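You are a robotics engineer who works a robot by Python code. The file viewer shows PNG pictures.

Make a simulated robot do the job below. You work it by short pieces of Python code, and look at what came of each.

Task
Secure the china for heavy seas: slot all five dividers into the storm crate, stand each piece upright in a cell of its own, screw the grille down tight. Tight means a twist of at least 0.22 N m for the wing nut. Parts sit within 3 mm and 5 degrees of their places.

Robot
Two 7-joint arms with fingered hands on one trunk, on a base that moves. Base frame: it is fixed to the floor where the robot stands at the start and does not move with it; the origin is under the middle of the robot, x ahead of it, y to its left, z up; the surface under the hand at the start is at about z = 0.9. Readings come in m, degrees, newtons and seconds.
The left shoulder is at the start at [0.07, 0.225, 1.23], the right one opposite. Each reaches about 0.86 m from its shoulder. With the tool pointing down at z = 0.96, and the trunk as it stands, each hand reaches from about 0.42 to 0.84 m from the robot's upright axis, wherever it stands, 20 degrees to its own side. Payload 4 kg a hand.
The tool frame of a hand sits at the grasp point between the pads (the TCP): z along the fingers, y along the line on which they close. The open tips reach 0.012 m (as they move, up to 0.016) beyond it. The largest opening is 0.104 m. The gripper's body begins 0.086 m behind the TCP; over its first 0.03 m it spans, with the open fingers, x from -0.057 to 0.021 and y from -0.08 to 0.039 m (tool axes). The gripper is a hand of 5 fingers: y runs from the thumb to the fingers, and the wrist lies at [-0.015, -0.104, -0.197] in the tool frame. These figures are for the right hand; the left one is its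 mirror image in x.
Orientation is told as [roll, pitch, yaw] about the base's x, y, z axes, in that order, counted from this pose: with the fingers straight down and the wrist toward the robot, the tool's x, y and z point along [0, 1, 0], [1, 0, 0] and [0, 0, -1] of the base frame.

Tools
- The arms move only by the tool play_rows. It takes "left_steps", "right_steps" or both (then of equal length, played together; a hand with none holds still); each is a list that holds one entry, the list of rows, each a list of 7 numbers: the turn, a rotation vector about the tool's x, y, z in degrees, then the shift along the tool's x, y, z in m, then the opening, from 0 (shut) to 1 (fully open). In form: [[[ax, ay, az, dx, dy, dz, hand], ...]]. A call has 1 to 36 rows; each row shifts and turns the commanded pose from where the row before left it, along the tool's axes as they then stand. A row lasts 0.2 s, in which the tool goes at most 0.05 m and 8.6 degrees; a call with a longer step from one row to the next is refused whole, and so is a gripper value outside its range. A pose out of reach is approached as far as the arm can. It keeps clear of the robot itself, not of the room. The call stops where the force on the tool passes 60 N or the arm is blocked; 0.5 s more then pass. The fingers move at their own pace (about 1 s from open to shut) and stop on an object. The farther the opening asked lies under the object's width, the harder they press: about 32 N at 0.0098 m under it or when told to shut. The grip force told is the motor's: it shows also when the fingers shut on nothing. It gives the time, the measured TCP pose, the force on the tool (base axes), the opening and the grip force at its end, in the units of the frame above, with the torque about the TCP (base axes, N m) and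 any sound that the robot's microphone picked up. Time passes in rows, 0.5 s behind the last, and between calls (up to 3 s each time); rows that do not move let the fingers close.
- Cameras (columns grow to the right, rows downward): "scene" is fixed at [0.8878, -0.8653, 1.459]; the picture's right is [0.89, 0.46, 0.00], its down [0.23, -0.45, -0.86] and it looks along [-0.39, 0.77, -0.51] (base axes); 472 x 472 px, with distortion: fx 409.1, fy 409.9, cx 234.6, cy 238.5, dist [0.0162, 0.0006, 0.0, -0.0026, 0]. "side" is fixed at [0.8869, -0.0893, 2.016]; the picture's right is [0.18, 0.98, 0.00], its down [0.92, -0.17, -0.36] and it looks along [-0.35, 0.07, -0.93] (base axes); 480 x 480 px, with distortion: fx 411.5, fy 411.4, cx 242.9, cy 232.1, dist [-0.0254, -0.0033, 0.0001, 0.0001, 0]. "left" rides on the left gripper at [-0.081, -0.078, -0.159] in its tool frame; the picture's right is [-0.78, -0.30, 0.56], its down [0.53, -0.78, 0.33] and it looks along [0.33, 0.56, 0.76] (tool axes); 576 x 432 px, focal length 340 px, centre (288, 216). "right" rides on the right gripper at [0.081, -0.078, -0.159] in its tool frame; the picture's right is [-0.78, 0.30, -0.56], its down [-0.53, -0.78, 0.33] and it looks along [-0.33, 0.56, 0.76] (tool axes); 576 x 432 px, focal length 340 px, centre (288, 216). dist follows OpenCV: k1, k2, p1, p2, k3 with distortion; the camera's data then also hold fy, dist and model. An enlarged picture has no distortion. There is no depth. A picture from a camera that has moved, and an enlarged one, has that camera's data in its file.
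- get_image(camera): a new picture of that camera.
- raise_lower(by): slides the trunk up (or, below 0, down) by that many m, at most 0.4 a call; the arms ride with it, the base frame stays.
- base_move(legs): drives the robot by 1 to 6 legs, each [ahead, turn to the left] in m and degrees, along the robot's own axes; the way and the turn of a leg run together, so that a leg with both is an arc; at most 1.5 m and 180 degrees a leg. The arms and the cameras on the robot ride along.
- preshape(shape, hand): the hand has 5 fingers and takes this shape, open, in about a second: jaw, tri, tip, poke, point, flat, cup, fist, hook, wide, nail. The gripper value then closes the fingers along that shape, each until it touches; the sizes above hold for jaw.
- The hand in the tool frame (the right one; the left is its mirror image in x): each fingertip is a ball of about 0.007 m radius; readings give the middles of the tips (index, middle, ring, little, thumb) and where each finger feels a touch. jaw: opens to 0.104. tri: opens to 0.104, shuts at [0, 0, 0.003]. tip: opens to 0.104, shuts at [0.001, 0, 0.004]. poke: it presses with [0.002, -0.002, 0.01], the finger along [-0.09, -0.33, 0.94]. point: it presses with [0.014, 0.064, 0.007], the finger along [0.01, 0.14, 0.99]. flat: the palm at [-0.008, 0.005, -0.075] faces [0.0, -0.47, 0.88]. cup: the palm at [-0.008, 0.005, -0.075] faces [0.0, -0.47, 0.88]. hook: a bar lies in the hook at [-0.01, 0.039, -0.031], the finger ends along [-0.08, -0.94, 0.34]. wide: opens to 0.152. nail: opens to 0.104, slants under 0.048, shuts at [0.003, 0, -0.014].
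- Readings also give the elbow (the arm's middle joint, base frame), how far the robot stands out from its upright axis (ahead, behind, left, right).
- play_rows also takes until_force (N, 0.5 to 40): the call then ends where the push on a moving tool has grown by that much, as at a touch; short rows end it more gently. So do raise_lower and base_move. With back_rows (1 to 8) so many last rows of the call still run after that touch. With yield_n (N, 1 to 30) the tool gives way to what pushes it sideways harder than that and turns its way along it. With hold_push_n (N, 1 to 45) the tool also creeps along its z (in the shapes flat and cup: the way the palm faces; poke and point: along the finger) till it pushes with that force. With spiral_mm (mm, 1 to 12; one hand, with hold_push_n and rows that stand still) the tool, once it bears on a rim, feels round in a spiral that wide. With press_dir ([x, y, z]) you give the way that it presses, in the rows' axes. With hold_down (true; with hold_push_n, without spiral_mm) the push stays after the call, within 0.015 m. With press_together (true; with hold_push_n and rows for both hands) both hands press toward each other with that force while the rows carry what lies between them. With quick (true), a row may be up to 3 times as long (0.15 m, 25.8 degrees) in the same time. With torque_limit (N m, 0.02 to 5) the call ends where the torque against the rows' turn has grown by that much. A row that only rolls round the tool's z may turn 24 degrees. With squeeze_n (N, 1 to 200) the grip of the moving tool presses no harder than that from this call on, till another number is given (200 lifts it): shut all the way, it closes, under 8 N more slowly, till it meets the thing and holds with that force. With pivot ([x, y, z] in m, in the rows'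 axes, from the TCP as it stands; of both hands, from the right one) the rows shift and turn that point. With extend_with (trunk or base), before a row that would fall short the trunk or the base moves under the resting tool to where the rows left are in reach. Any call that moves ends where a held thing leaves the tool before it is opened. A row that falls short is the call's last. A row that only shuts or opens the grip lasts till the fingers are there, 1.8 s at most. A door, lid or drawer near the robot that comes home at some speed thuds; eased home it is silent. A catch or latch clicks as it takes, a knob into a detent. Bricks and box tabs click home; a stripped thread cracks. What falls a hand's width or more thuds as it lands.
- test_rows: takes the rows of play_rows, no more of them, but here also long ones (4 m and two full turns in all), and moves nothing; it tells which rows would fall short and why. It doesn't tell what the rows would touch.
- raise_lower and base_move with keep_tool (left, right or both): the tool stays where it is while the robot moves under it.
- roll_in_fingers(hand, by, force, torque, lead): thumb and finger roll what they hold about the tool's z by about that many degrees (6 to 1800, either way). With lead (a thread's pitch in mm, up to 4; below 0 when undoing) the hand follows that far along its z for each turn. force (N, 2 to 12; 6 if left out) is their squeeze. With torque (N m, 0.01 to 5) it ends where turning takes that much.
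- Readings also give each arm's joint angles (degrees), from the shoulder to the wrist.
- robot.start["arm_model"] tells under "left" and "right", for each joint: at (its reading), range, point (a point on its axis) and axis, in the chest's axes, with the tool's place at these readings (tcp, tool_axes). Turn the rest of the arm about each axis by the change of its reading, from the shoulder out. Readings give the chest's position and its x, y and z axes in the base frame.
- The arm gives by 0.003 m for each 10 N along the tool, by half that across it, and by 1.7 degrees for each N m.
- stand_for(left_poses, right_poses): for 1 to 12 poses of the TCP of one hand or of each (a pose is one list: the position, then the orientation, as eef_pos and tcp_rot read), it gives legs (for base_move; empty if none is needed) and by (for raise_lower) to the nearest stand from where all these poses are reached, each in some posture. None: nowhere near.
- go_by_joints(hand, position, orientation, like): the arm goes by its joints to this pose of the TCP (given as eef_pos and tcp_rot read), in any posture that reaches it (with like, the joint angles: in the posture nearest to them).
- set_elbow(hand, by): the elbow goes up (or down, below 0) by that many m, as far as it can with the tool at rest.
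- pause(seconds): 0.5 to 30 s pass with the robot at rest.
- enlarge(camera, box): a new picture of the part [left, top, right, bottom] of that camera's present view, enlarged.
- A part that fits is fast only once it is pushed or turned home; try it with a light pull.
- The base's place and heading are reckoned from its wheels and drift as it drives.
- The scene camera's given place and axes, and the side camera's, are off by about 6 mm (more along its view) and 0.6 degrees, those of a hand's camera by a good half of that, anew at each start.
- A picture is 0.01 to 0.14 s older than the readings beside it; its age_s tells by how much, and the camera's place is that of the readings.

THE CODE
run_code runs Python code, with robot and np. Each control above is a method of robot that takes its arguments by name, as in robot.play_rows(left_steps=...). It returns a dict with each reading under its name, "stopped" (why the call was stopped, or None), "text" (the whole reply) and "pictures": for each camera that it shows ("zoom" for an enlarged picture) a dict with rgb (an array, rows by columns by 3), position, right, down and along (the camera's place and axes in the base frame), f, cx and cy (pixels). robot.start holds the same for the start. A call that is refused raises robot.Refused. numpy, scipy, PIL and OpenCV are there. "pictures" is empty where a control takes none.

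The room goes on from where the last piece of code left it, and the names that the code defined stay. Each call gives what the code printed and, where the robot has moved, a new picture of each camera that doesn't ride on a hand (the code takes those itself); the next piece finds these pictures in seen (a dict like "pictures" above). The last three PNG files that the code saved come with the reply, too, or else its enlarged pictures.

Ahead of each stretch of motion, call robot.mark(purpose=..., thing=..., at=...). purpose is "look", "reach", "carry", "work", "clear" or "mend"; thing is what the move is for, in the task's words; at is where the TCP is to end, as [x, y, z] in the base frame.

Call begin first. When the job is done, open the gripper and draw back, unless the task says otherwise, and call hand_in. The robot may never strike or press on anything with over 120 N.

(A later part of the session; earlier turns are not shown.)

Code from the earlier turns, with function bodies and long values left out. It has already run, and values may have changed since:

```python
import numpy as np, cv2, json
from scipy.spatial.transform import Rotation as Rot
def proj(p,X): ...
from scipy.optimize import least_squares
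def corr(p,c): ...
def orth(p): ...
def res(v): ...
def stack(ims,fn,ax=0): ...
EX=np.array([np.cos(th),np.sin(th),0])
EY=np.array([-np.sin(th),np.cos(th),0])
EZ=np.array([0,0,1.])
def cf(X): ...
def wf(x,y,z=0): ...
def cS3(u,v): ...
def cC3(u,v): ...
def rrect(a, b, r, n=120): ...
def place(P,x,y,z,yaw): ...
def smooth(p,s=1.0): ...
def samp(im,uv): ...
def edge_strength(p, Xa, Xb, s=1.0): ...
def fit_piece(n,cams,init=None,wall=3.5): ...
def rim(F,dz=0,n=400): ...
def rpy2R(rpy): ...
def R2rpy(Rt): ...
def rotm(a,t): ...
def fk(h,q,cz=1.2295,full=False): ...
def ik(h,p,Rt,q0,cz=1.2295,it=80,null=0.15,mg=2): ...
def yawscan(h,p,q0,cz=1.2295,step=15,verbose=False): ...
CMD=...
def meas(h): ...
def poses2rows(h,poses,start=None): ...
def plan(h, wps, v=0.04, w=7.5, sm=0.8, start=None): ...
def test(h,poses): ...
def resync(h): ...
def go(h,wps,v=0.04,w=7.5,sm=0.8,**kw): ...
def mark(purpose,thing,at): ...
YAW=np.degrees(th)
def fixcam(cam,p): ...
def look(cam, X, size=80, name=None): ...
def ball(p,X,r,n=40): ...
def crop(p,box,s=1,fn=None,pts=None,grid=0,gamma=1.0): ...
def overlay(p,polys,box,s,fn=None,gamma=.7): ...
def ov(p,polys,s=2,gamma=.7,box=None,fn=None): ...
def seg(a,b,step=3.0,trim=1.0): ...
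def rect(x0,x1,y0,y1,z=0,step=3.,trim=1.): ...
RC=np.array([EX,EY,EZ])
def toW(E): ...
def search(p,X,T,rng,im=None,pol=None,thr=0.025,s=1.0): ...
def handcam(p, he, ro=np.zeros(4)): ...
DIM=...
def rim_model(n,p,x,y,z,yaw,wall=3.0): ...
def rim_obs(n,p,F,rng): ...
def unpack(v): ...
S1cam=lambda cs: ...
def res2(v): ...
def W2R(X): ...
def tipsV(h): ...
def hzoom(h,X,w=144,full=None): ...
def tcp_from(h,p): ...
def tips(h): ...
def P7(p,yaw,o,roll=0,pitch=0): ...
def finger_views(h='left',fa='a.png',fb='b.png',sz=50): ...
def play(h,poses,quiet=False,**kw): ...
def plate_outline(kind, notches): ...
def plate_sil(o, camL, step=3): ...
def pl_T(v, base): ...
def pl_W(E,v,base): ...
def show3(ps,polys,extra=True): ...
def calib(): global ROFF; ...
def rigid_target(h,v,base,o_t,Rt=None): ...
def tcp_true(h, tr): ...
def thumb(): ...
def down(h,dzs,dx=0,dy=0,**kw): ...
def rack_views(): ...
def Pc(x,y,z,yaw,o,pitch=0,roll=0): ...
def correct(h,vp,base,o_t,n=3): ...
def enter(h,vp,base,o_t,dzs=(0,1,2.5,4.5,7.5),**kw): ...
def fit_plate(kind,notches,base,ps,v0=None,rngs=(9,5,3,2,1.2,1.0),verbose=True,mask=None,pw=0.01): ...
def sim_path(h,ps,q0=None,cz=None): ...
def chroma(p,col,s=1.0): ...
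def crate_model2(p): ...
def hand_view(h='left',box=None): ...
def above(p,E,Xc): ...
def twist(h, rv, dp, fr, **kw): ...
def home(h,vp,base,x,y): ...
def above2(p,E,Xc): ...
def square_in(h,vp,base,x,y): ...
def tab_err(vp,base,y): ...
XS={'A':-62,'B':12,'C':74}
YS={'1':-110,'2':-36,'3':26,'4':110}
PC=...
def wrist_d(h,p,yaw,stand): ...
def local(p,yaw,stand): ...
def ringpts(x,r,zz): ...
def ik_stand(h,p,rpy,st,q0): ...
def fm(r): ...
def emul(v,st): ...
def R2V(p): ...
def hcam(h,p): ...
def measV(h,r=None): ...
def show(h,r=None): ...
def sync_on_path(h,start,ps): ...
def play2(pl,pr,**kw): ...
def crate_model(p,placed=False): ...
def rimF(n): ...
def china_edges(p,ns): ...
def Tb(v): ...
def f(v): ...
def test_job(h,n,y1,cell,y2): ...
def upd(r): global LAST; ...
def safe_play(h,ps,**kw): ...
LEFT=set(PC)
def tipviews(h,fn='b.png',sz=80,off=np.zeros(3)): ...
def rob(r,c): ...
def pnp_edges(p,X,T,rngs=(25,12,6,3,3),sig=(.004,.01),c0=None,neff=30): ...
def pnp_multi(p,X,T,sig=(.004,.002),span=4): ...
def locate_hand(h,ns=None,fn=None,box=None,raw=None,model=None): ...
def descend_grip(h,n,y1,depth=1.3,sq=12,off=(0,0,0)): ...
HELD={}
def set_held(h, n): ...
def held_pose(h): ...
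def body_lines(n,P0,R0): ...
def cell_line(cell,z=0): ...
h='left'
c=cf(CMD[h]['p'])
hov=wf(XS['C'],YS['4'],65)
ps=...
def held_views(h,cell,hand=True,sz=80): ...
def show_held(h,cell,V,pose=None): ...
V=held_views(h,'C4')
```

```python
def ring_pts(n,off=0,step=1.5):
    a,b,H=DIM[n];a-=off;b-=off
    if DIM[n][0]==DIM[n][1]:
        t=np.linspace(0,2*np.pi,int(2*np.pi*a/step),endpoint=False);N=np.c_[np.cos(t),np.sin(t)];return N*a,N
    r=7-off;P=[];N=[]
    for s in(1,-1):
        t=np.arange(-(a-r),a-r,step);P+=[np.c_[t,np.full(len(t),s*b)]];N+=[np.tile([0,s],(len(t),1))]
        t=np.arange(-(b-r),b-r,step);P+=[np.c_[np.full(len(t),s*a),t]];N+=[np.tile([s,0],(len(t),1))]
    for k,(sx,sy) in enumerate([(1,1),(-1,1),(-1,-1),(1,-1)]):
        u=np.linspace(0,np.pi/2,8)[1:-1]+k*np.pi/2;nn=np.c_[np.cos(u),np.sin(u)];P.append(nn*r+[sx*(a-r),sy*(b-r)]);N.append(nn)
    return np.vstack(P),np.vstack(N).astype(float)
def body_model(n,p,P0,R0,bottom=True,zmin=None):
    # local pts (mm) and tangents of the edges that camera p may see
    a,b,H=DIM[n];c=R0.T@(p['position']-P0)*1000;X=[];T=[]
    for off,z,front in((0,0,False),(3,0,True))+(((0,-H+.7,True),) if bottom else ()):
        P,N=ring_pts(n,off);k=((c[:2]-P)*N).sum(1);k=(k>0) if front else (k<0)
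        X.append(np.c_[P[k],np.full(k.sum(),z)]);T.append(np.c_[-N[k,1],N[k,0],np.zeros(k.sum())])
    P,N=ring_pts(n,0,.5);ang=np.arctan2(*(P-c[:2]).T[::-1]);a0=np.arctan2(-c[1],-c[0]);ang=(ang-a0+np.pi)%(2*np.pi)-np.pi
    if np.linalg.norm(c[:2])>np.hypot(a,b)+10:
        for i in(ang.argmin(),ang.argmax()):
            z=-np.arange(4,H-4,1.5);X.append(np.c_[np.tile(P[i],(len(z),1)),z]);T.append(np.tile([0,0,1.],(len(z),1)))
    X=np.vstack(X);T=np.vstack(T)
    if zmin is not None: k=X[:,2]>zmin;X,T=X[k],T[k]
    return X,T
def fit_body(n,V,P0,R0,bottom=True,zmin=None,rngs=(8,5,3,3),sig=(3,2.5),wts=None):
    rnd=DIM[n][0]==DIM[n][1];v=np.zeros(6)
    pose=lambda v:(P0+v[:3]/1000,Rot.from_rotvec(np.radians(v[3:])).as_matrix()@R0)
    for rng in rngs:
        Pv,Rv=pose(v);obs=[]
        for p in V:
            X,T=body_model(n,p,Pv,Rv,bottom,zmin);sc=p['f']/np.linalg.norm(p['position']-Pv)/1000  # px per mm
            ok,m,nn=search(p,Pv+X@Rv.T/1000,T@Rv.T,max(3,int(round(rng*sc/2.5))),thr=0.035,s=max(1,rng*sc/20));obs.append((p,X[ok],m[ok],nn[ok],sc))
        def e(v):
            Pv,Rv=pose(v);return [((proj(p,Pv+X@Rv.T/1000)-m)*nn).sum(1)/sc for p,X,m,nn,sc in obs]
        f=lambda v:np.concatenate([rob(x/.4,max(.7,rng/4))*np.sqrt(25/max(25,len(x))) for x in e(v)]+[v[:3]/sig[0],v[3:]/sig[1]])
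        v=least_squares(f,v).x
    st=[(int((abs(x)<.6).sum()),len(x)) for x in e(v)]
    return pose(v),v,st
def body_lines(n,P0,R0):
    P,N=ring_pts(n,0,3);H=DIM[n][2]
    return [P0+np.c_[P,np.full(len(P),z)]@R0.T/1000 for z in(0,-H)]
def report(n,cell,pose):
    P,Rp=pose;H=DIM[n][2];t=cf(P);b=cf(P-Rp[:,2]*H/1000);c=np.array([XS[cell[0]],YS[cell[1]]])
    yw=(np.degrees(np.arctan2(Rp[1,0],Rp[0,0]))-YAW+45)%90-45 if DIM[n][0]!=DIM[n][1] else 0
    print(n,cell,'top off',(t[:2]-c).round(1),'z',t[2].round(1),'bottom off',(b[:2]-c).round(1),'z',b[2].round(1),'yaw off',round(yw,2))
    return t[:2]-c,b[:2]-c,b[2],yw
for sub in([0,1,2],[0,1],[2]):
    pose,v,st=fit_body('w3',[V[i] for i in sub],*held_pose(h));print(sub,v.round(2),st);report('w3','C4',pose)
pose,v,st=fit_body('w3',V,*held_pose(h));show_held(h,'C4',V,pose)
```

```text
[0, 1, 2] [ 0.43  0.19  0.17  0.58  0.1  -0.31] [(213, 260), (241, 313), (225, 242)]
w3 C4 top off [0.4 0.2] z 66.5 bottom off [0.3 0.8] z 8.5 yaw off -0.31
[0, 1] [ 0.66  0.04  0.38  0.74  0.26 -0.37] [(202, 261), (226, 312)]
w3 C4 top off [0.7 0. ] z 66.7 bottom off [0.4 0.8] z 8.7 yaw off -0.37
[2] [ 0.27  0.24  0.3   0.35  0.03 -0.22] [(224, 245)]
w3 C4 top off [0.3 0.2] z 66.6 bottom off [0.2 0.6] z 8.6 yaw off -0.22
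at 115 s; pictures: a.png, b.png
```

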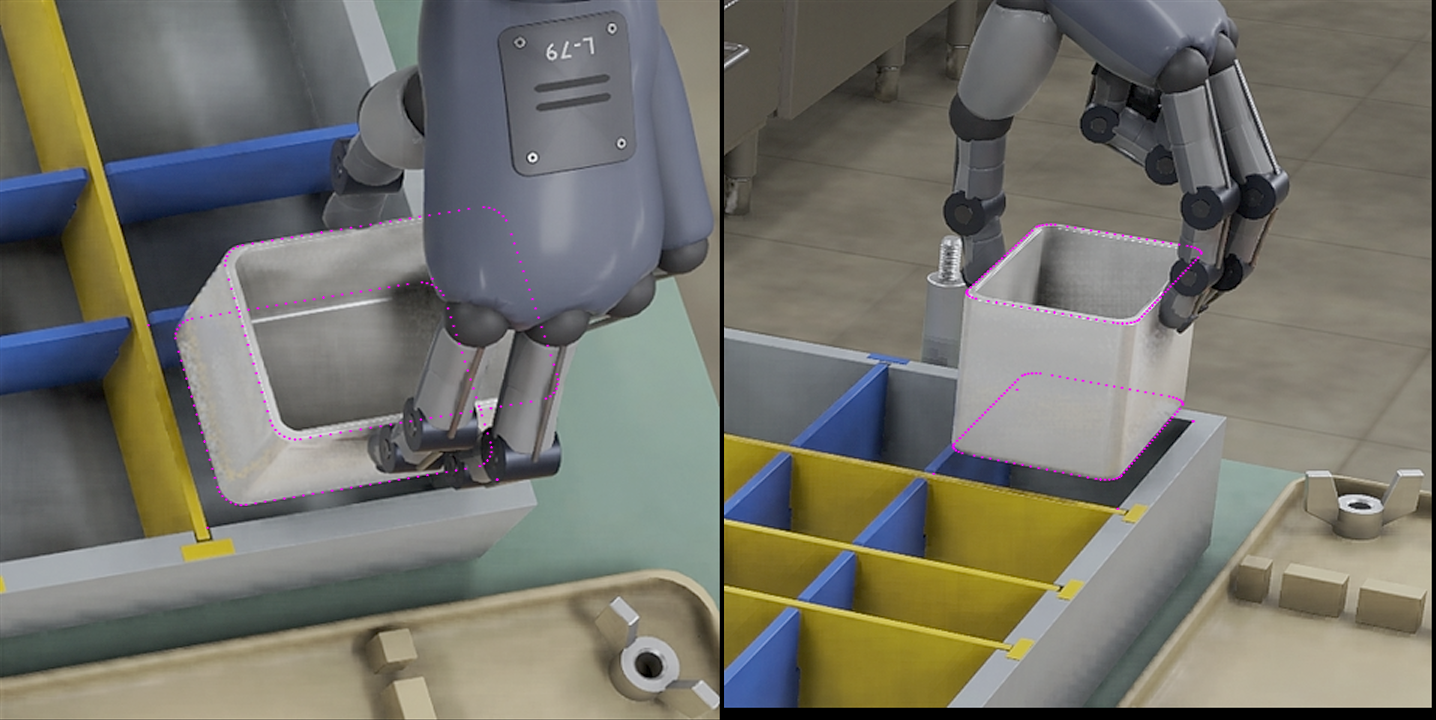

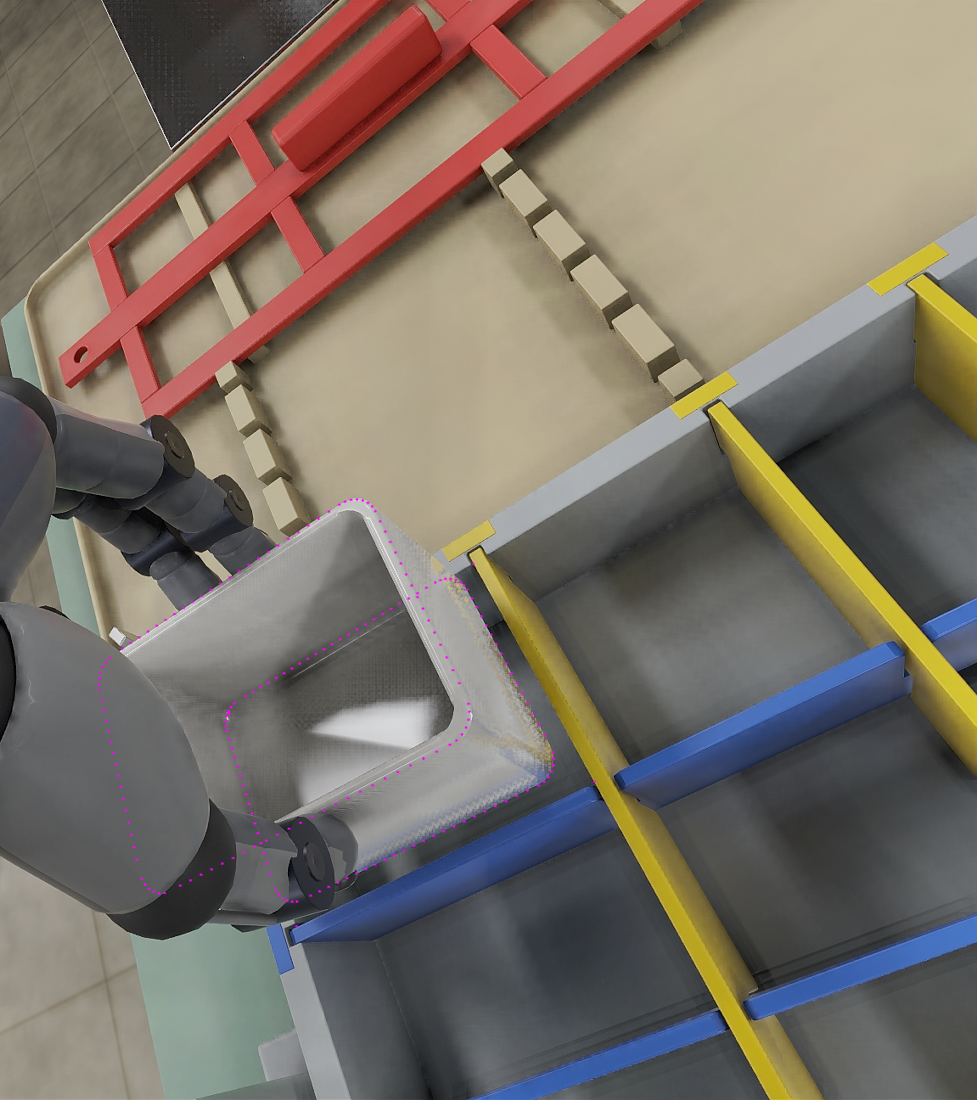

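```python
def lower(h,cell,pose,extra=0.4,uf=3.5,bias=(0,0)):
    n=HELD[h]['n'];t,b,zb,yw=report(n,cell,pose);c=np.r_[CMD[h]['p'],CMD[h]['rpy'],CMD[h]['o']];D=zb+45+extra
    d=-(0.35*t+0.65*b)+np.array(bias);ps=[]
    dz=[2,6]+list(np.linspace(6,D-4,6)[1:])+[D-2,D-.8,D]
    for i,z in enumerate(dz):
        s=min(1,(i+1)/2);q=c.copy();q[:3]+=(-z*EZ+s*d[0]*EX+s*d[1]*EY)/1000;q[5]-=s*yw;ps.append(q)
    r=play(h,ps,until_force=uf);print('went down',round((c[2]-CMD[h]['p'][2])*1000,1),'of',round(D,1));return r
r=lower(h,'C4',pose)
V=held_views(h,'C4',hand=False);pose2,v,st=fit_body('w3',V,*held_pose(h),bottom=False,zmin=-12);print(v.round(2),st);report('w3','C4',pose2);show_held(h,'C4',V,pose2)
```

```text
w3 C4 top off [0.4 0.2] z 66.5 bottom off [0.3 0.8] z 8.5 yaw off -0.31
left t 117.8 cmd(crate) [ 73.6 109.4  11.1] [ 0.    0.   -0.52] dev [ 1.1 -1.   2.8] [-0.  -0.2 -0.3] F [0.3, 0.2, -0.8] M [-0.02, -0.05, -0.03] w 0.0575 grip 12.1 touch [[-0.0087, 0.0315, 0.0043], [0.0091, 0.0306, 0.0037], None, None, [0.0001, -0.0324, 0.0029]]  [] []
went down 53.9 of 53.9
[-0.14  0.4   1.56  0.17 -0.02 -0.65] [(122, 138), (134, 180)]
w3 C4 top off [-0.5 -0.2] z 14.0 bottom off [-0.5 -0. ] z -44.0 yaw off -0.34
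at 118 s; pictures: scene, side, a.png
```

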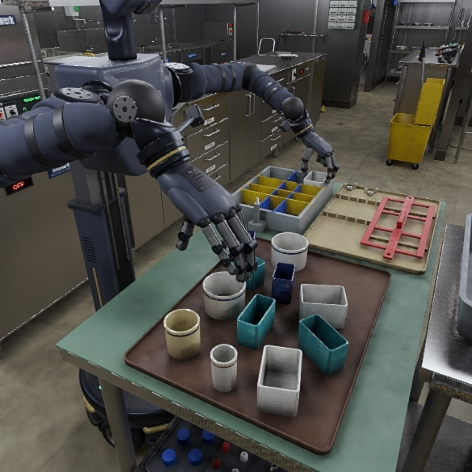

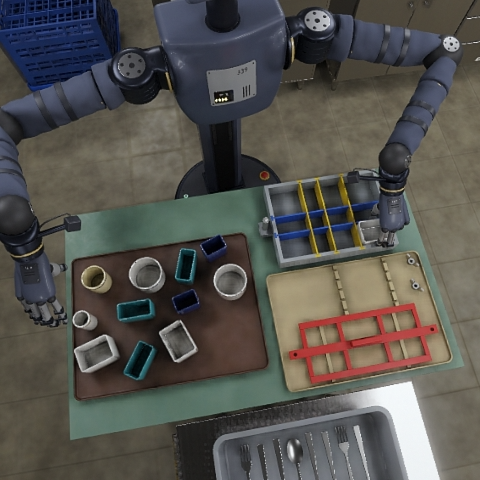

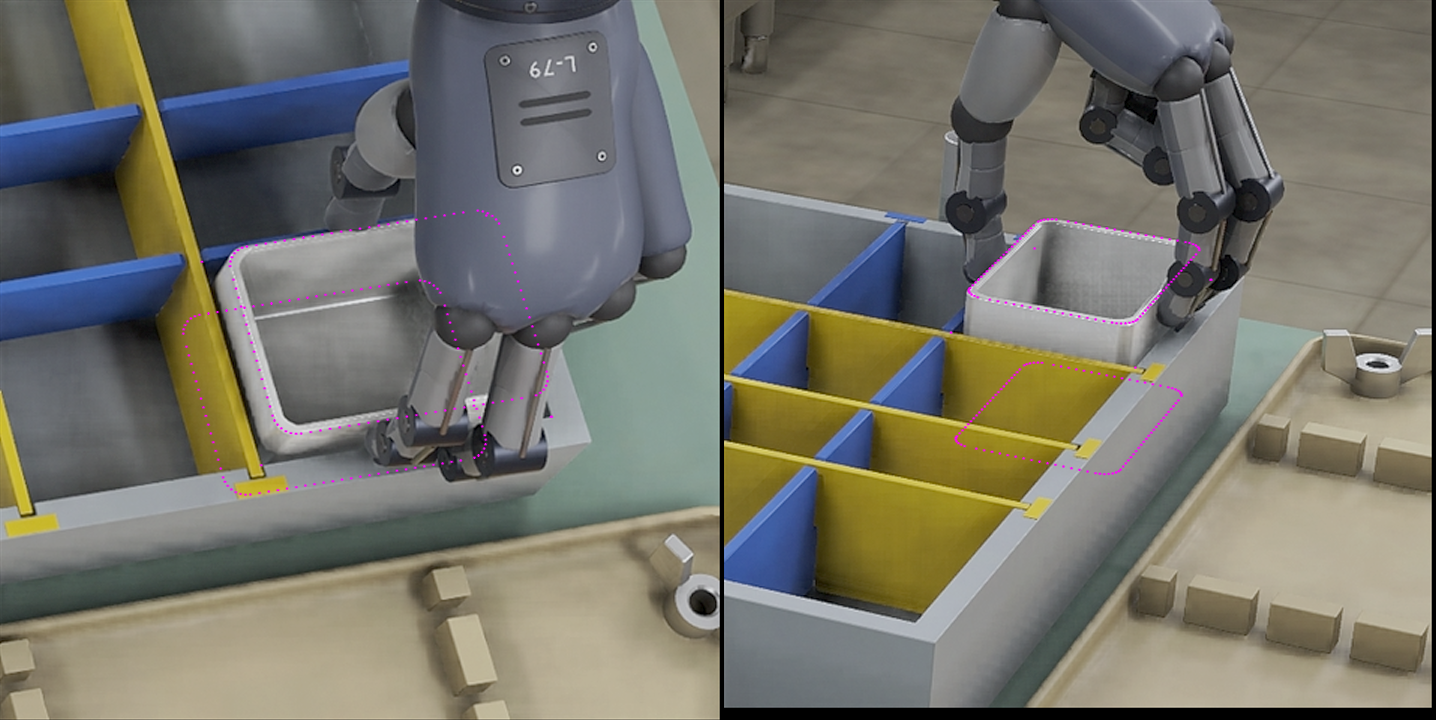

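```python
CELLOF={}
def release(h,cell,width,dz=1.0,gap=8):
    n=HELD[h]['n'];c=np.r_[CMD[h]['p'],CMD[h]['rpy'],CMD[h]['o']];ps=[]
    if dz>0: c[:3]-=dz*EZ/1000;ps.append(c.copy())
    c[6]=(width+gap)/104;ps.append(c.copy());r=play(h,ps,quiet=True);CELLOF[n]=cell;print('released',n,r[h+'_width'],r[h+'_touch'],r[h+'_ft_force']);return r
def to_pick(h,n,y1,width,zmid=72,gap=16,hov=16):
    c=cf(CMD[h]['p']);a=cf(PC[n]['p']);y0=CMD[h]['rpy'][2];o=min(1,(width+gap)/104);u=(a-c)[:2];L=np.linalg.norm(u);u/=L
    wp=[(wf(c[0],c[1],c[2]+24),None,None,.016),(wf(*(c[:2]+u*50),zmid),[0,0,y0+(y1-y0)*.12],None,.035),(wf(*(a[:2]-u*55),zmid),[0,0,y0+(y1-y0)*.92],o,.045),(wf(a[0],a[1],a[2]+hov+8),[0,0,y1],o,.028),(wf(a[0],a[1],a[2]+hov),None,None,.012)]
    return plan(h,wp)
def pp(ps): print(np.array([np.r_[cf(p[:3]),p[3:]] for p in ps]).round(2))
r=release(h,'C4',62,dz=1.2)
y1=PC['t3']['yaw'];ps=to_pick(h,'t3',y1,86);pp(ps)
mark('reach','teal oblong dish',PC['t3']['p'])
r=safe_play(h,ps)
q,d,dr=locate_hand(h,fn='a.png');tipviews(h,off=d)
```

```text
released w3 0.0713 [None, [0.0116, 0.0443, 0.0117], None, None, None] [-0.3, -0.9, 0.6]
[[  73.64  109.43   13.17    0.      0.     -0.52    0.67]
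 [  73.66  107.68   23.99    0.      0.     -0.59    0.67]
 [  73.82   96.06   41.62    0.      0.     -1.08    0.67]
 [  74.16   70.24   59.85    0.      0.     -2.13    0.68]
 [  74.64   33.22   70.08    0.      0.     -3.48    0.69]
 [  75.22  -10.62   72.      0.      0.     -4.97    0.72]
 [  75.82  -56.     72.      0.      0.     -6.48    0.76]
 [  76.41 -101.39   72.      0.      0.     -7.99    0.79]
 [  77.01 -146.78   72.      0.      0.     -9.51    0.82]
 [  77.61 -192.17   72.      0.      0.    -11.02    0.86]
 [  78.21 -237.56   72.      0.      0.    -12.53    0.89]
 [  78.8  -282.95   72.      0.      0.    -14.05    0.92]
 [  79.39 -327.24   71.19    0.      0.    -15.52    0.95]
 [  79.87 -364.2    65.01    0.      0.    -16.68    0.97]
 [  80.22 -390.84   51.48    0.      0.    -17.43    0.98]
 [  80.47 -409.15   36.52    0.      0.    -17.9     0.98]
 [  80.57 -416.77   27.22    0.      0.    -18.09    0.98]
 [  80.58 -417.59   24.63    0.      0.    -18.11    0.98]]
left t 123.5 cmd(crate) [  80.6 -417.6   24.6] [  0.     0.   -18.11] dev [ 1.6 -0.4  0.6] [0.2 0.  0.2] F [0.1, 1.1, 0.4] M [0.03, -0.04, 0.01] w 0.1003 grip 0.0 touch None  [] []
locate (741, 0.6) cam corr [-0.9  1.4  1.6] [0.02 0.05 0.03] true-cmd [ 0.1  0.5 -0. ] [0.27 0.02 0.07]
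at 123 s; pictures: scene, side, a.png, b.png
```

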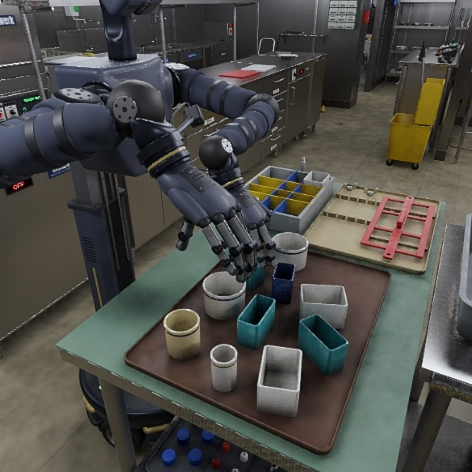

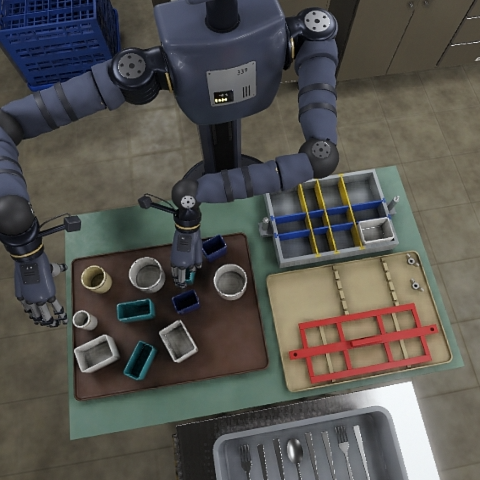

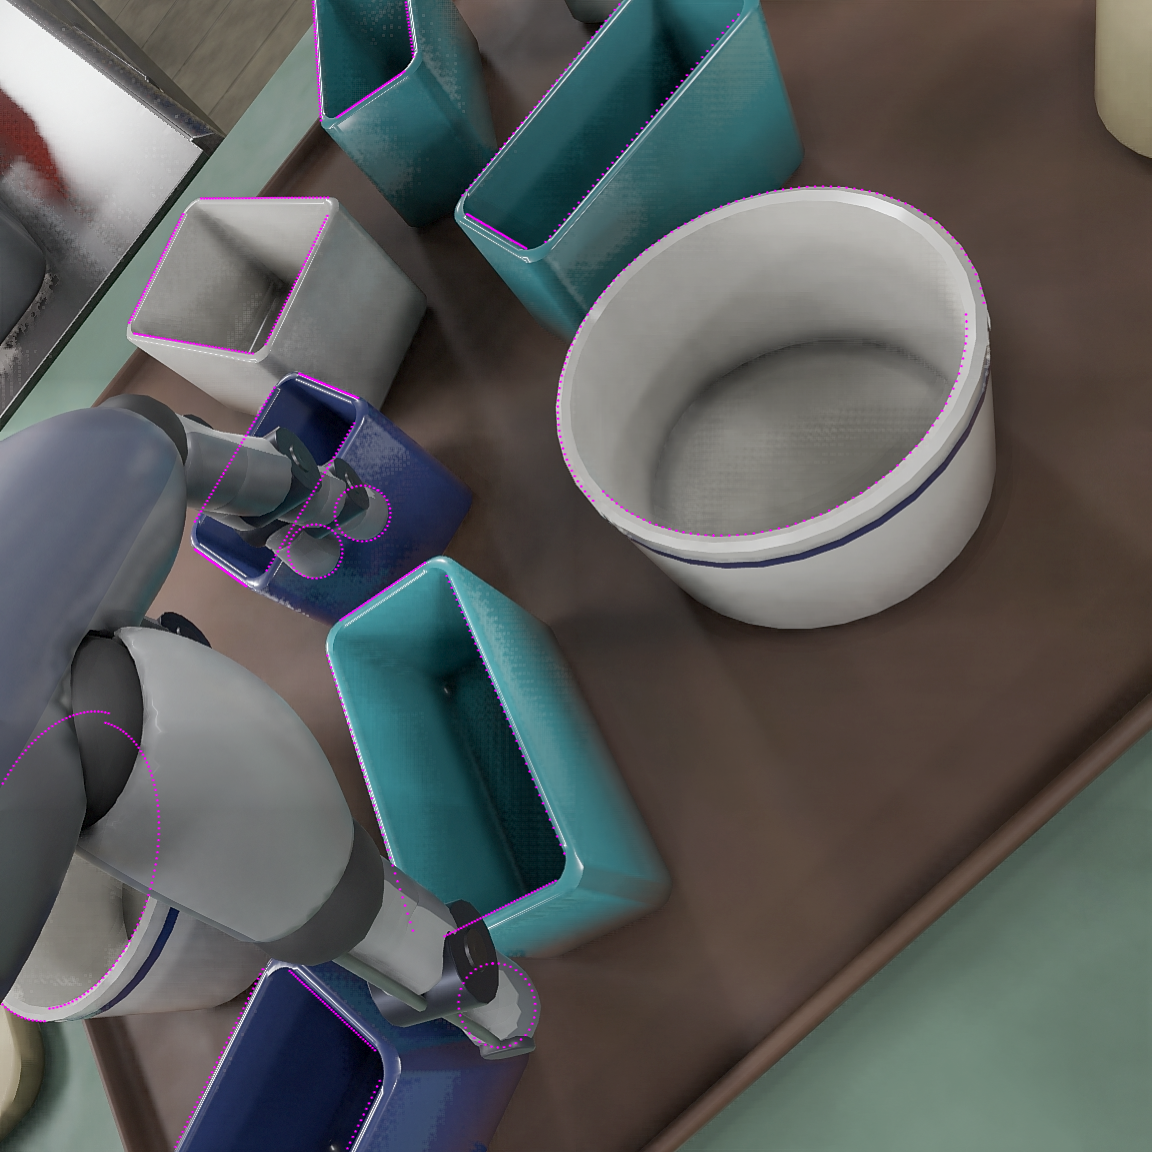

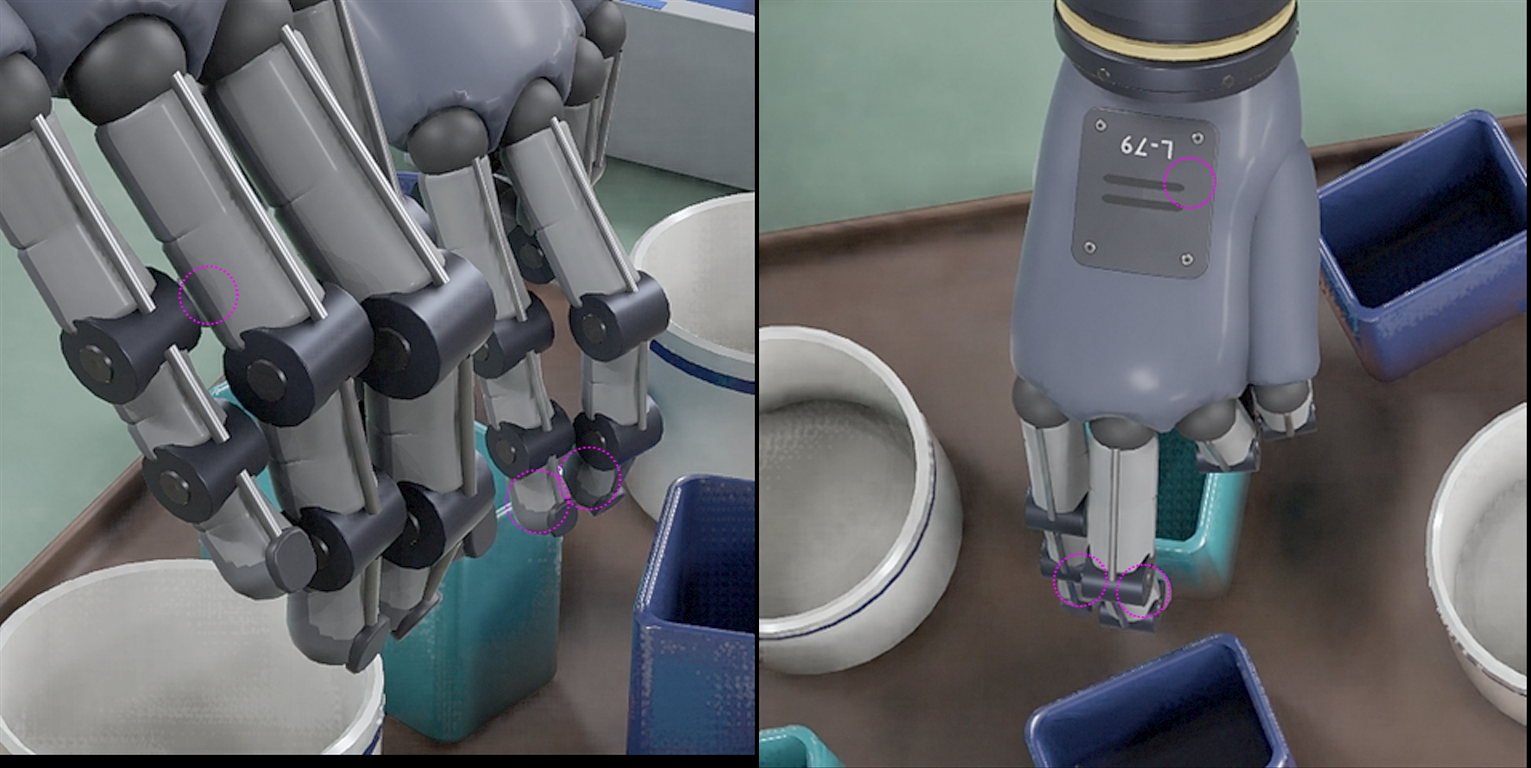

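```python
def obstacles(skip=None):
    O=[]
    for n in LEFT:
        if n!=skip: c=cf(PC[n]['p']);O.append((n,c[:2],DIM[n][0],DIM[n][1],(PC[n]['yaw'] or 0)-YAW,c[2]))
    for n,cell in CELLOF.items():
        sx={'A':43,'B':21,'C':31}[cell[0]];sy={'1':43,'2':21,'3':31,'4':43}[cell[1]];O.append((n,np.array([XS[cell[0]],YS[cell[1]]]),sx,sy,0,DIM[n][2]-45))
    O+=[('stud-',np.array([0,-185]),9,9,0,45),('stud+',np.array([0,185]),9,9,0,45),('crate',np.zeros(2),118,166,0,0)]
    return O
def clearance(h,ps):
    n=HELD[h]['n'];P,_=ring_pts(n,0,4);P=np.vstack([P,P*.5,[[0,0]]]);out={}
    for q0,q1 in zip(ps[:-1],ps[1:]):
      for s in(0,.25,.5,.75):
        q=q0+(q1-q0)*s;Rt=rpy2R(q[3:6]);P0=q[:3]+Rt@HELD[h]['p'];R0=Rt@HELD[h]['R']
        X=np.array([cf(x) for x in P0+np.c_[P,np.full(len(P),-DIM[n][2])]@R0.T/1000])
        for m,c,a,b,yw,top in obstacles(n):
            cs,sn=np.cos(np.radians(yw)),np.sin(np.radians(yw));D=X[:,:2]-c;u=D@[cs,sn];v=D@[-sn,cs]
            dxy=np.maximum(np.hypot(u,v)-a,0) if (m in DIM and DIM[m][0]==DIM[m][1]) else np.hypot(np.maximum(abs(u)-a,0),np.maximum(abs(v)-b,0))
            out[m]=min(out.get(m,1e9),np.hypot(dxy,np.maximum(X[:,2]-top,0)).min())
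    return {k:round(float(v),1) for k,v in sorted(out.items(),key=lambda kv:kv[1])[:5]}
def carry_path(h,cell,y2,zb=38,via=None,hovb=8,zb2=None):
    n=HELD[h]['n'];c=cf(CMD[h]['p']);y0=CMD[h]['rpy'][2];H=DIM[n][2]+HELD[h]['p'][2]*1000  # TCP above the bottom
    off=(rpy2R([0,0,y2])@HELD[h]['p'])@RC.T*1000;t=np.array([XS[cell[0]],YS[cell[1]]])-off[:2];zb2=zb2 or zb
    m=np.array(via) if via is not None else (c[:2]+t)/2;u=(m-c[:2])/np.linalg.norm(m-c[:2]);u2=(t-m)/np.linalg.norm(t-m)
    s=np.linalg.norm(m-c[:2])/(np.linalg.norm(m-c[:2])+np.linalg.norm(t-m));Y=lambda s:[0,0,y0+(y2-y0)*s]
    wp=[(wf(c[0],c[1],c[2]+14),None,None,.012),(wf(c[0],c[1],H+zb-16),None,None,.026),(wf(*(c[:2]+u*45),H+zb),Y(.07),None,.035),(wf(*m,H+zb),Y(s),None,.042),
        (wf(*(t-u2*30),H+zb2),Y(.98),None,.04),(wf(*t,H+zb2-7),Y(1),None,.02),(wf(*t,H+hovb),None,None,.014)]
    return plan(h,wp,w=8)
CMD[h]['p']+=d/1000
r=descend_grip(h,'t3',y1,depth=0.6)
if r is not None and sum(t is not None for t in r[h+'_touch'])>=3:
    set_held(h,'t3');ps=carry_path(h,'B4',-90+YAW,zb=36,via=(85,-150));pp(ps);print(clearance(h,ps));print(test(h,ps)[:100])
```

```text
left t 125.9 cmd(crate) [  80.6 -417.6    8. ] [  0.     0.   -18.11] dev [-0.2 -1.4  0.6] [0.2 0.  0.2] F [-0.1, 0.0, 0.3] M [-0.01, -0.01, 0.02] w 0.0817 grip 12.2 touch [[-0.0088, 0.0435, 0.0038], [0.009, 0.0434, 0.004], None, None, [0.0002, -0.0441, 0.0011]]  [('left_mean force', [0.04, -0.04, 0.08])] []
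[[-0.009, 0.0487, 0.0039], [0.0074, 0.0481, 0.0037], [0.0247, -0.0074, -0.0559], [0.0359, -0.0088, -0.0631], [-0.0006, -0.0495, 0.0033]]
[[  80.58 -417.59   10.33    0.      0.    -18.11    0.  ]
 [  80.58 -417.59   19.35    0.      0.    -18.11    0.  ]
 [  80.58 -417.59   37.64    0.      0.    -18.11    0.  ]
 [  80.62 -415.     60.55    0.      0.    -18.4     0.  ]
 [  80.86 -400.62   79.45    0.      0.    -20.06    0.  ]
 [  81.35 -370.76   89.82    0.      0.    -23.72    0.  ]
 [  81.98 -332.5    93.09    0.      0.    -28.83    0.  ]
 [  82.65 -291.88   93.4     0.      0.    -34.48    0.  ]
 [  83.33 -251.03   93.4     0.      0.    -40.19    0.  ]
 [  83.99 -210.18   93.4     0.      0.    -45.9     0.  ]
 [  83.37 -169.71   93.4     0.      0.    -51.6     0.  ]
 [  78.31 -130.6    93.4     0.      0.    -57.3     0.  ]
 [  68.93  -92.78   93.4     0.      0.    -62.99    0.  ]
 [  58.42  -55.32   93.4     0.      0.    -68.67    0.  ]
 [  47.9   -17.85   93.4     0.      0.    -74.36    0.  ]
 [  37.38   19.62   93.4     0.      0.    -80.04    0.  ]
 [  27.27   55.61   93.06    0.      0.    -85.36    0.  ]
 [  19.13   84.6    91.07    0.      0.    -88.98    0.  ]
 [  14.19  102.21   85.55    0.      0.    -90.42    0.  ]
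 [  12.27  109.04   76.09    0.      0.    -90.78    0.  ]
 [  12.    110.     68.06    0.      0.    -90.83    0.  ]
 [  12.    110.     65.4     0.      0.    -90.83    0.  ]]
{'b1': 7.4, 'crate': 8.7, 'w3': 9.9, 'big2': 22.7, 'stud+': 23.0}
every row is in reach
left fingertips at the last pose, as now bent (base frame): [[0.481, 0.297, 1.
at 126 s; pictures: scene, side
```

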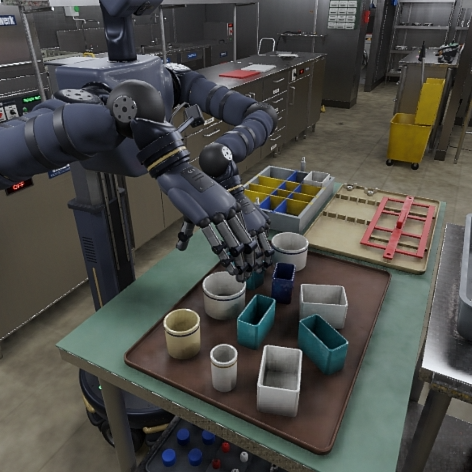

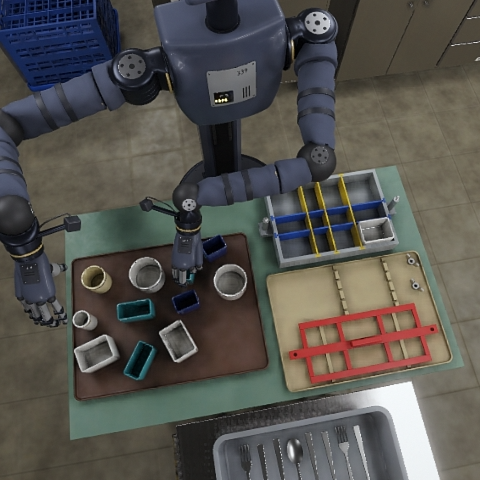

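```python
def carry_path(h,cell,y2,zb=38,via=None,hovb=8,zb2=None,w=8):
    n=HELD[h]['n'];c=cf(CMD[h]['p']);y0=CMD[h]['rpy'][2];H=DIM[n][2]+HELD[h]['p'][2]*1000  # TCP above the bottom
    off=(rpy2R([0,0,y2])@HELD[h]['p'])@RC.T*1000;t=np.array([XS[cell[0]],YS[cell[1]]])-off[:2];zb2=zb2 or zb
    m=np.array(via) if via is not None else (c[:2]+t)/2;u=(m-c[:2])/np.linalg.norm(m-c[:2]);u2=(t-m)/np.linalg.norm(t-m)
    s=np.linalg.norm(m-c[:2])/(np.linalg.norm(m-c[:2])+np.linalg.norm(t-m));Y=lambda s:[0,0,y0+(y2-y0)*s]
    wp=[(wf(c[0],c[1],c[2]+14),None,None,.012),(wf(c[0],c[1],H+min(zb-4,33)),None,None,.028),(wf(*(c[:2]+u*40),H+zb),Y(.07),None,.032),(wf(*m,H+zb),Y(s),None,.042),
        (wf(*(t-u2*30),H+zb2),Y(.98),None,.04),(wf(*t,H+min(zb2-7,36)),Y(1),None,.02),(wf(*t,H+hovb),None,None,.014)]
    return plan(h,wp,w=w)
def carry(h,cell,ps,thing):
    global V,pose
    n=HELD[h]['n'];cl=clearance(h,ps);print(cl)
    mark('carry',thing,wf(XS[cell[0]],YS[cell[1]],DIM[n][2]-45.6));r=safe_play(h,ps)
    if r is None: return
    V=held_views(h,cell);pose,v,st=fit_body(n,V,*held_pose(h));print(v.round(2),st);report(n,cell,pose)
    for sub in([0,1],[2]):
        po,v,st=fit_body(n,[V[i] for i in sub],*pose);report(n,cell,po)
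    show_held(h,cell,V,pose)
def show_held(h,cell,V,pose=None):
    P0,R0=pose or held_pose(h);n=HELD[h]['n'];L=body_lines(n,P0,R0)+[cell_line(cell)]
    ims=[ov(V[0],L,1.25),ov(V[1],L,1.25)]
    if len(V)>2:
        uv=proj(V[2],np.vstack(L));H,W=V[2]['rgb'].shape[:2];c=uv.mean(0);l=int(np.clip(c[0]-350,0,W-700));t=int(np.clip(c[1]-350,0,H-700))
        ims.append(ov(V[2],L,600/700,box=[l,t,l+700,t+700]))
    stack(ims,'a.png',1)
ps=carry_path(h,'B4',-90+YAW,zb=38,via=(85,-150));carry(h,'B4',ps,'teal oblong dish into its crate cell')
```

```text
{'crate': 8.7, 'w3': 9.9, 'b1': 13.6, 'stud+': 23.0, 'b2': 24.9}
left t 130.6 cmd(crate) [ 12.  110.   65.4] [  0.     0.   -90.83] dev [1.8 0.6 0.8] [ 0.2 -0.  -0.3] F [-0.2, 0.6, -1.9] M [-0.01, 0.01, -0.01] w 0.0827 grip 11.4 touch [[-0.0097, 0.0428, 0.0041], [0.008, 0.0431, 0.004], None, None, [-0.0003, -0.0438, 0.0008]]  [] []
hand cam corr [0.1 1.  1.7] [-0.01  0.    0.03] (886, 0.69)
[-0.11  1.3  -0.01  0.63  0.03 -1.  ] [(128, 187), (204, 246), (220, 252)]
t3 B4 top off [-0.1  1.3] z 66.0 bottom off [-0.2  1.9] z 8.0 yaw off -1.0
t3 B4 top off [0.1 1.3] z 66.2 bottom off [-0.2  2.3] z 8.2 yaw off -1.16
t3 B4 top off [-0.7  1.5] z 67.2 bottom off [-0.4  1.8] z 9.2 yaw off -0.98
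at 131 s; pictures: scene, side, a.png
```

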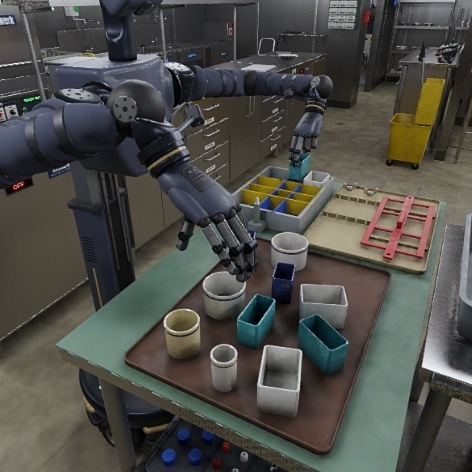

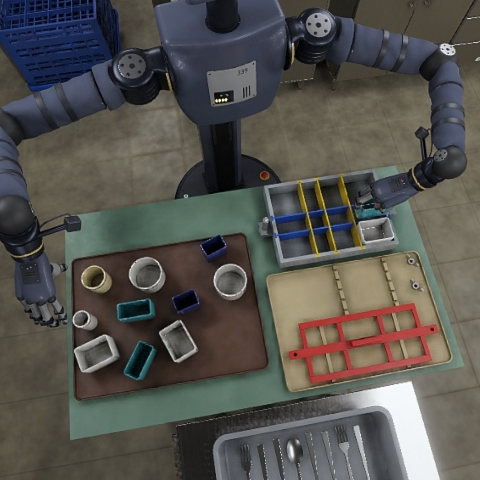

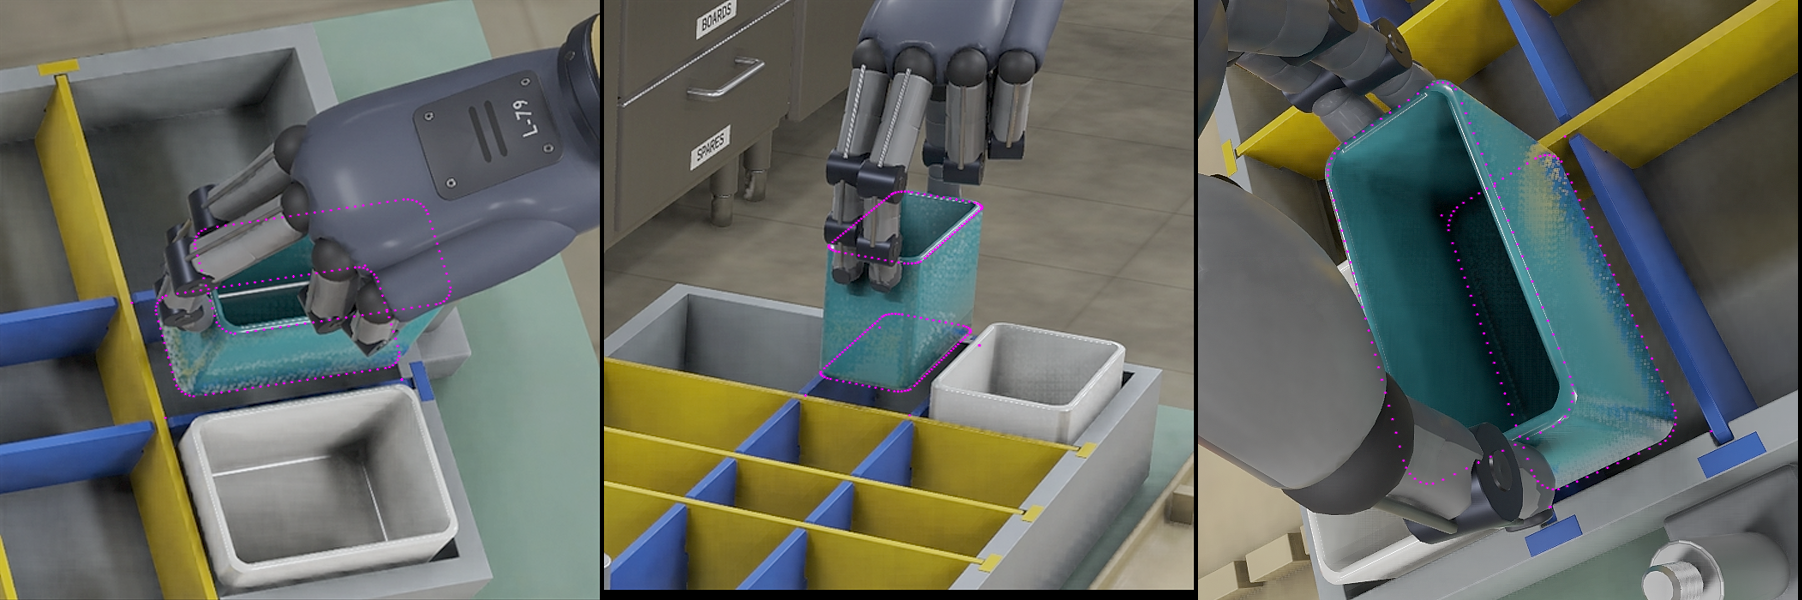

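```python
def seat(h,cell,extra=1.2,bias=(0,0)):
    global V,pose2
    n=HELD[h]['n'];r=lower(h,cell,pose,extra=extra,bias=bias)
    V=held_views(h,cell,hand=False);pose2,v,st=fit_body(n,V,*held_pose(h),bottom=False,zmin=-12,sig=(3,1));print(v.round(2),st);o=report(n,cell,pose2);show_held(h,cell,V,pose2);return r,o
r,o=seat(h,'B4')
```

```text
t3 B4 top off [-0.1  1.3] z 66.0 bottom off [-0.2  1.9] z 8.0 yaw off -1.0
left t 133.6 cmd(crate) [ 12.1 108.3  11.2] [  0.     0.   -89.83] dev [ 1.3 -2.   1.4] [ 0.1 -0.1 -0.1] F [-0.4, -0.1, -0.4] M [-0.01, -0.02, -0.04] w 0.0822 grip 12.1 touch [[-0.009, 0.0432, 0.0045], [0.0079, 0.0432, 0.0038], None, None, [0.0011, -0.0446, 0.0013]]  [] []
went down 54.2 of 54.2
[ 0.3   1.19  1.79 -0.35 -0.05 -0.49] [(43, 60), (99, 131)]
t3 B4 top off [ 0.4 -0.5] z 13.6 bottom off [ 0.5 -0.9] z -44.4 yaw off 0.52
at 134 s; pictures: scene, side, a.png
```

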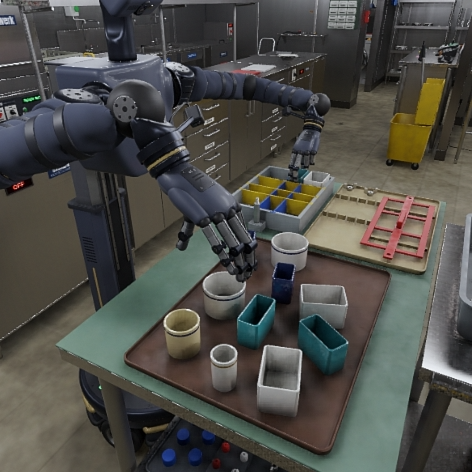

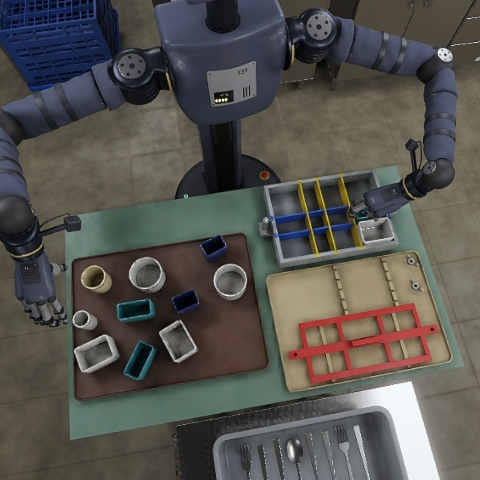

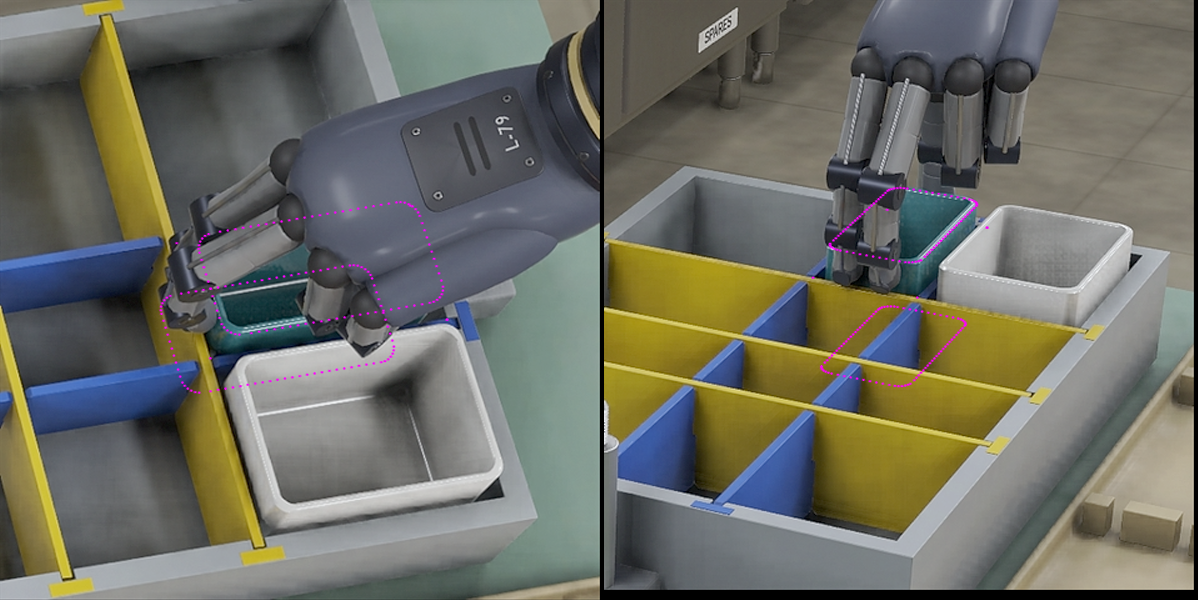

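```python
r=release(h,'B4',86,dz=0,gap=6)
y1=PC['b1']['yaw']-90;ps=to_pick(h,'b1',y1,42,zmid=76);pp(ps)
mark('reach','blue oblong pot',PC['b1']['p'])
r=safe_play(h,ps)
q,d,dr=locate_hand(h,fn='a.png');tipviews(h,off=d)
```

```text
Traceback (most recent call last):
  File "code88", line 1, in <module>
    r=release(h,'B4',86,dz=0,gap=6)
  File "code84", line 5, in release
    c[6]=(width+gap)/104;ps.append(c.copy());r=play(h,ps,quiet=True);CELLOF[n]=cell;print('released',n,r[h+'_width'],r[h+'_touch'],r[h+'_ft_force']);return r
                                                                                                                     ~^^^^^^^^^^^^
KeyError: 'left_touch'
at 135 s; pictures: scene, side
```

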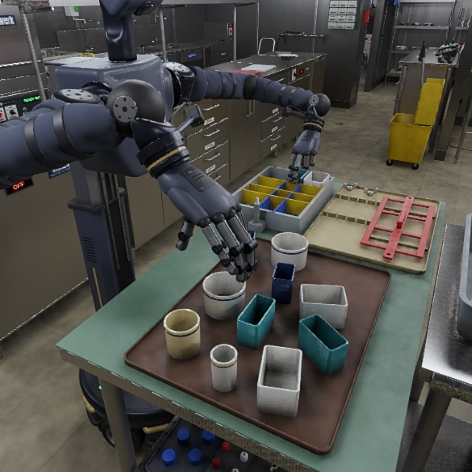

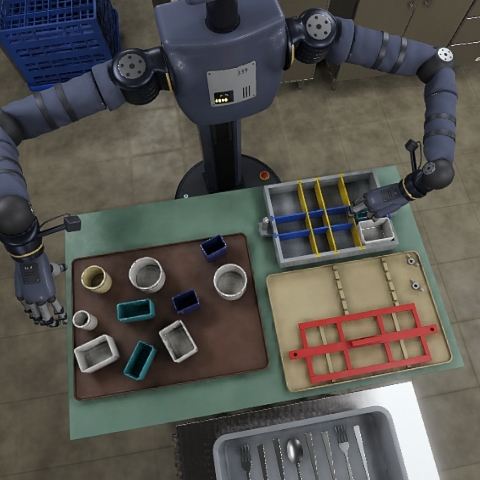

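```python
def release(h,cell,width,dz=0,gap=6):
    n=HELD[h]['n'];c=np.r_[CMD[h]['p'],CMD[h]['rpy'],CMD[h]['o']];ps=[]
    if dz>0: c[:3]-=dz*EZ/1000;ps.append(c.copy())
    c[6]=(width+gap)/104;ps.append(c.copy());r=play(h,ps,quiet=True);CELLOF[n]=cell;print('released',n,r[h+'_width'],r.get(h+'_touch'),r[h+'_ft_force']);return r
show(h);print(CELLOF,CMD[h])
y1=PC['b1']['yaw']-90;ps=to_pick(h,'b1',y1,42,zmid=76);pp(ps)
mark('reach','blue oblong pot',PC['b1']['p'])
r=safe_play(h,ps)
q,d,dr=locate_hand(h,fn='a.png');tipviews(h,off=d)
```

```text
left t 134.9 cmd(crate) [ 12.1 108.3  11.2] [  0.     0.   -89.83] dev [ 1.3 -2.6  1. ] [ 0.1  0.  -0.1] F [-0.5, -0.3, -0.2] M [0.01, -0.01, -0.02] w 0.091 grip 0.1 touch None  [('left_mean force', [-0.12, -0.07, 0.37])] []
{'w3': 'C4', 't3': 'B4'} {'p': array([0.4953, 0.3431, 0.965 ]), 'rpy': array([  0.    ,   0.    , -89.8253]), 'o': 0.8846153846153846}
[[  12.14  108.28   14.22    0.      0.    -89.83    0.88]
 [  12.24  106.92   24.24    0.      0.    -89.47    0.88]
 [  12.9    97.23   41.14    0.      0.    -86.94    0.88]
 [  14.35   75.81   60.      0.      0.    -81.36    0.88]
 [  16.19   48.85   72.5     0.      0.    -74.38    0.87]
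 [  18.1    20.7    75.9     0.      0.    -67.16    0.85]
 [  20.04   -7.78   76.      0.      0.    -59.88    0.82]
 [  21.98  -36.28   76.      0.      0.    -52.59    0.79]
 [  23.92  -64.77   76.      0.      0.    -45.31    0.77]
 [  25.86  -93.27   76.      0.      0.    -38.02    0.74]
 [  27.8  -121.76   76.      0.      0.    -30.74    0.71]
 [  29.74 -150.26   76.      0.      0.    -23.45    0.68]
 [  31.68 -178.75   76.      0.      0.    -16.17    0.66]
 [  33.62 -207.25   76.      0.      0.     -8.88    0.63]
 [  35.56 -235.74   76.      0.      0.     -1.59    0.6 ]
 [  37.46 -263.68   74.63    0.      0.      5.36    0.58]
 [  39.2  -289.26   67.44    0.      0.     10.92    0.56]
 [  40.73 -311.81   53.82    0.      0.     14.86    0.56]
 [  41.87 -328.56   39.7     0.      0.     17.52    0.56]
 [  42.33 -335.32   31.15    0.      0.     18.59    0.56]
 [  42.38 -336.04   28.75    0.      0.     18.7     0.56]]
left t 139.5 cmd(crate) [  42.4 -336.    28.8] [ 0.   0.  18.7] dev [ 2.4 -2.7  0.4] [ 0.1  0.1 -0.2] F [0.0, 0.3, 0.1] M [0.03, 0.01, 0.03] w 0.059 grip 0.0 touch None  [] []
locate (344, 0.75) cam corr [-1.7  2.9  2.5] [-0.09  0.03 -0.02] true-cmd [ 0.2 -0.1  1.1] [ 0.12  0.08 -0.37]
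at 140 s; pictures: scene, side, a.png, b.png
```

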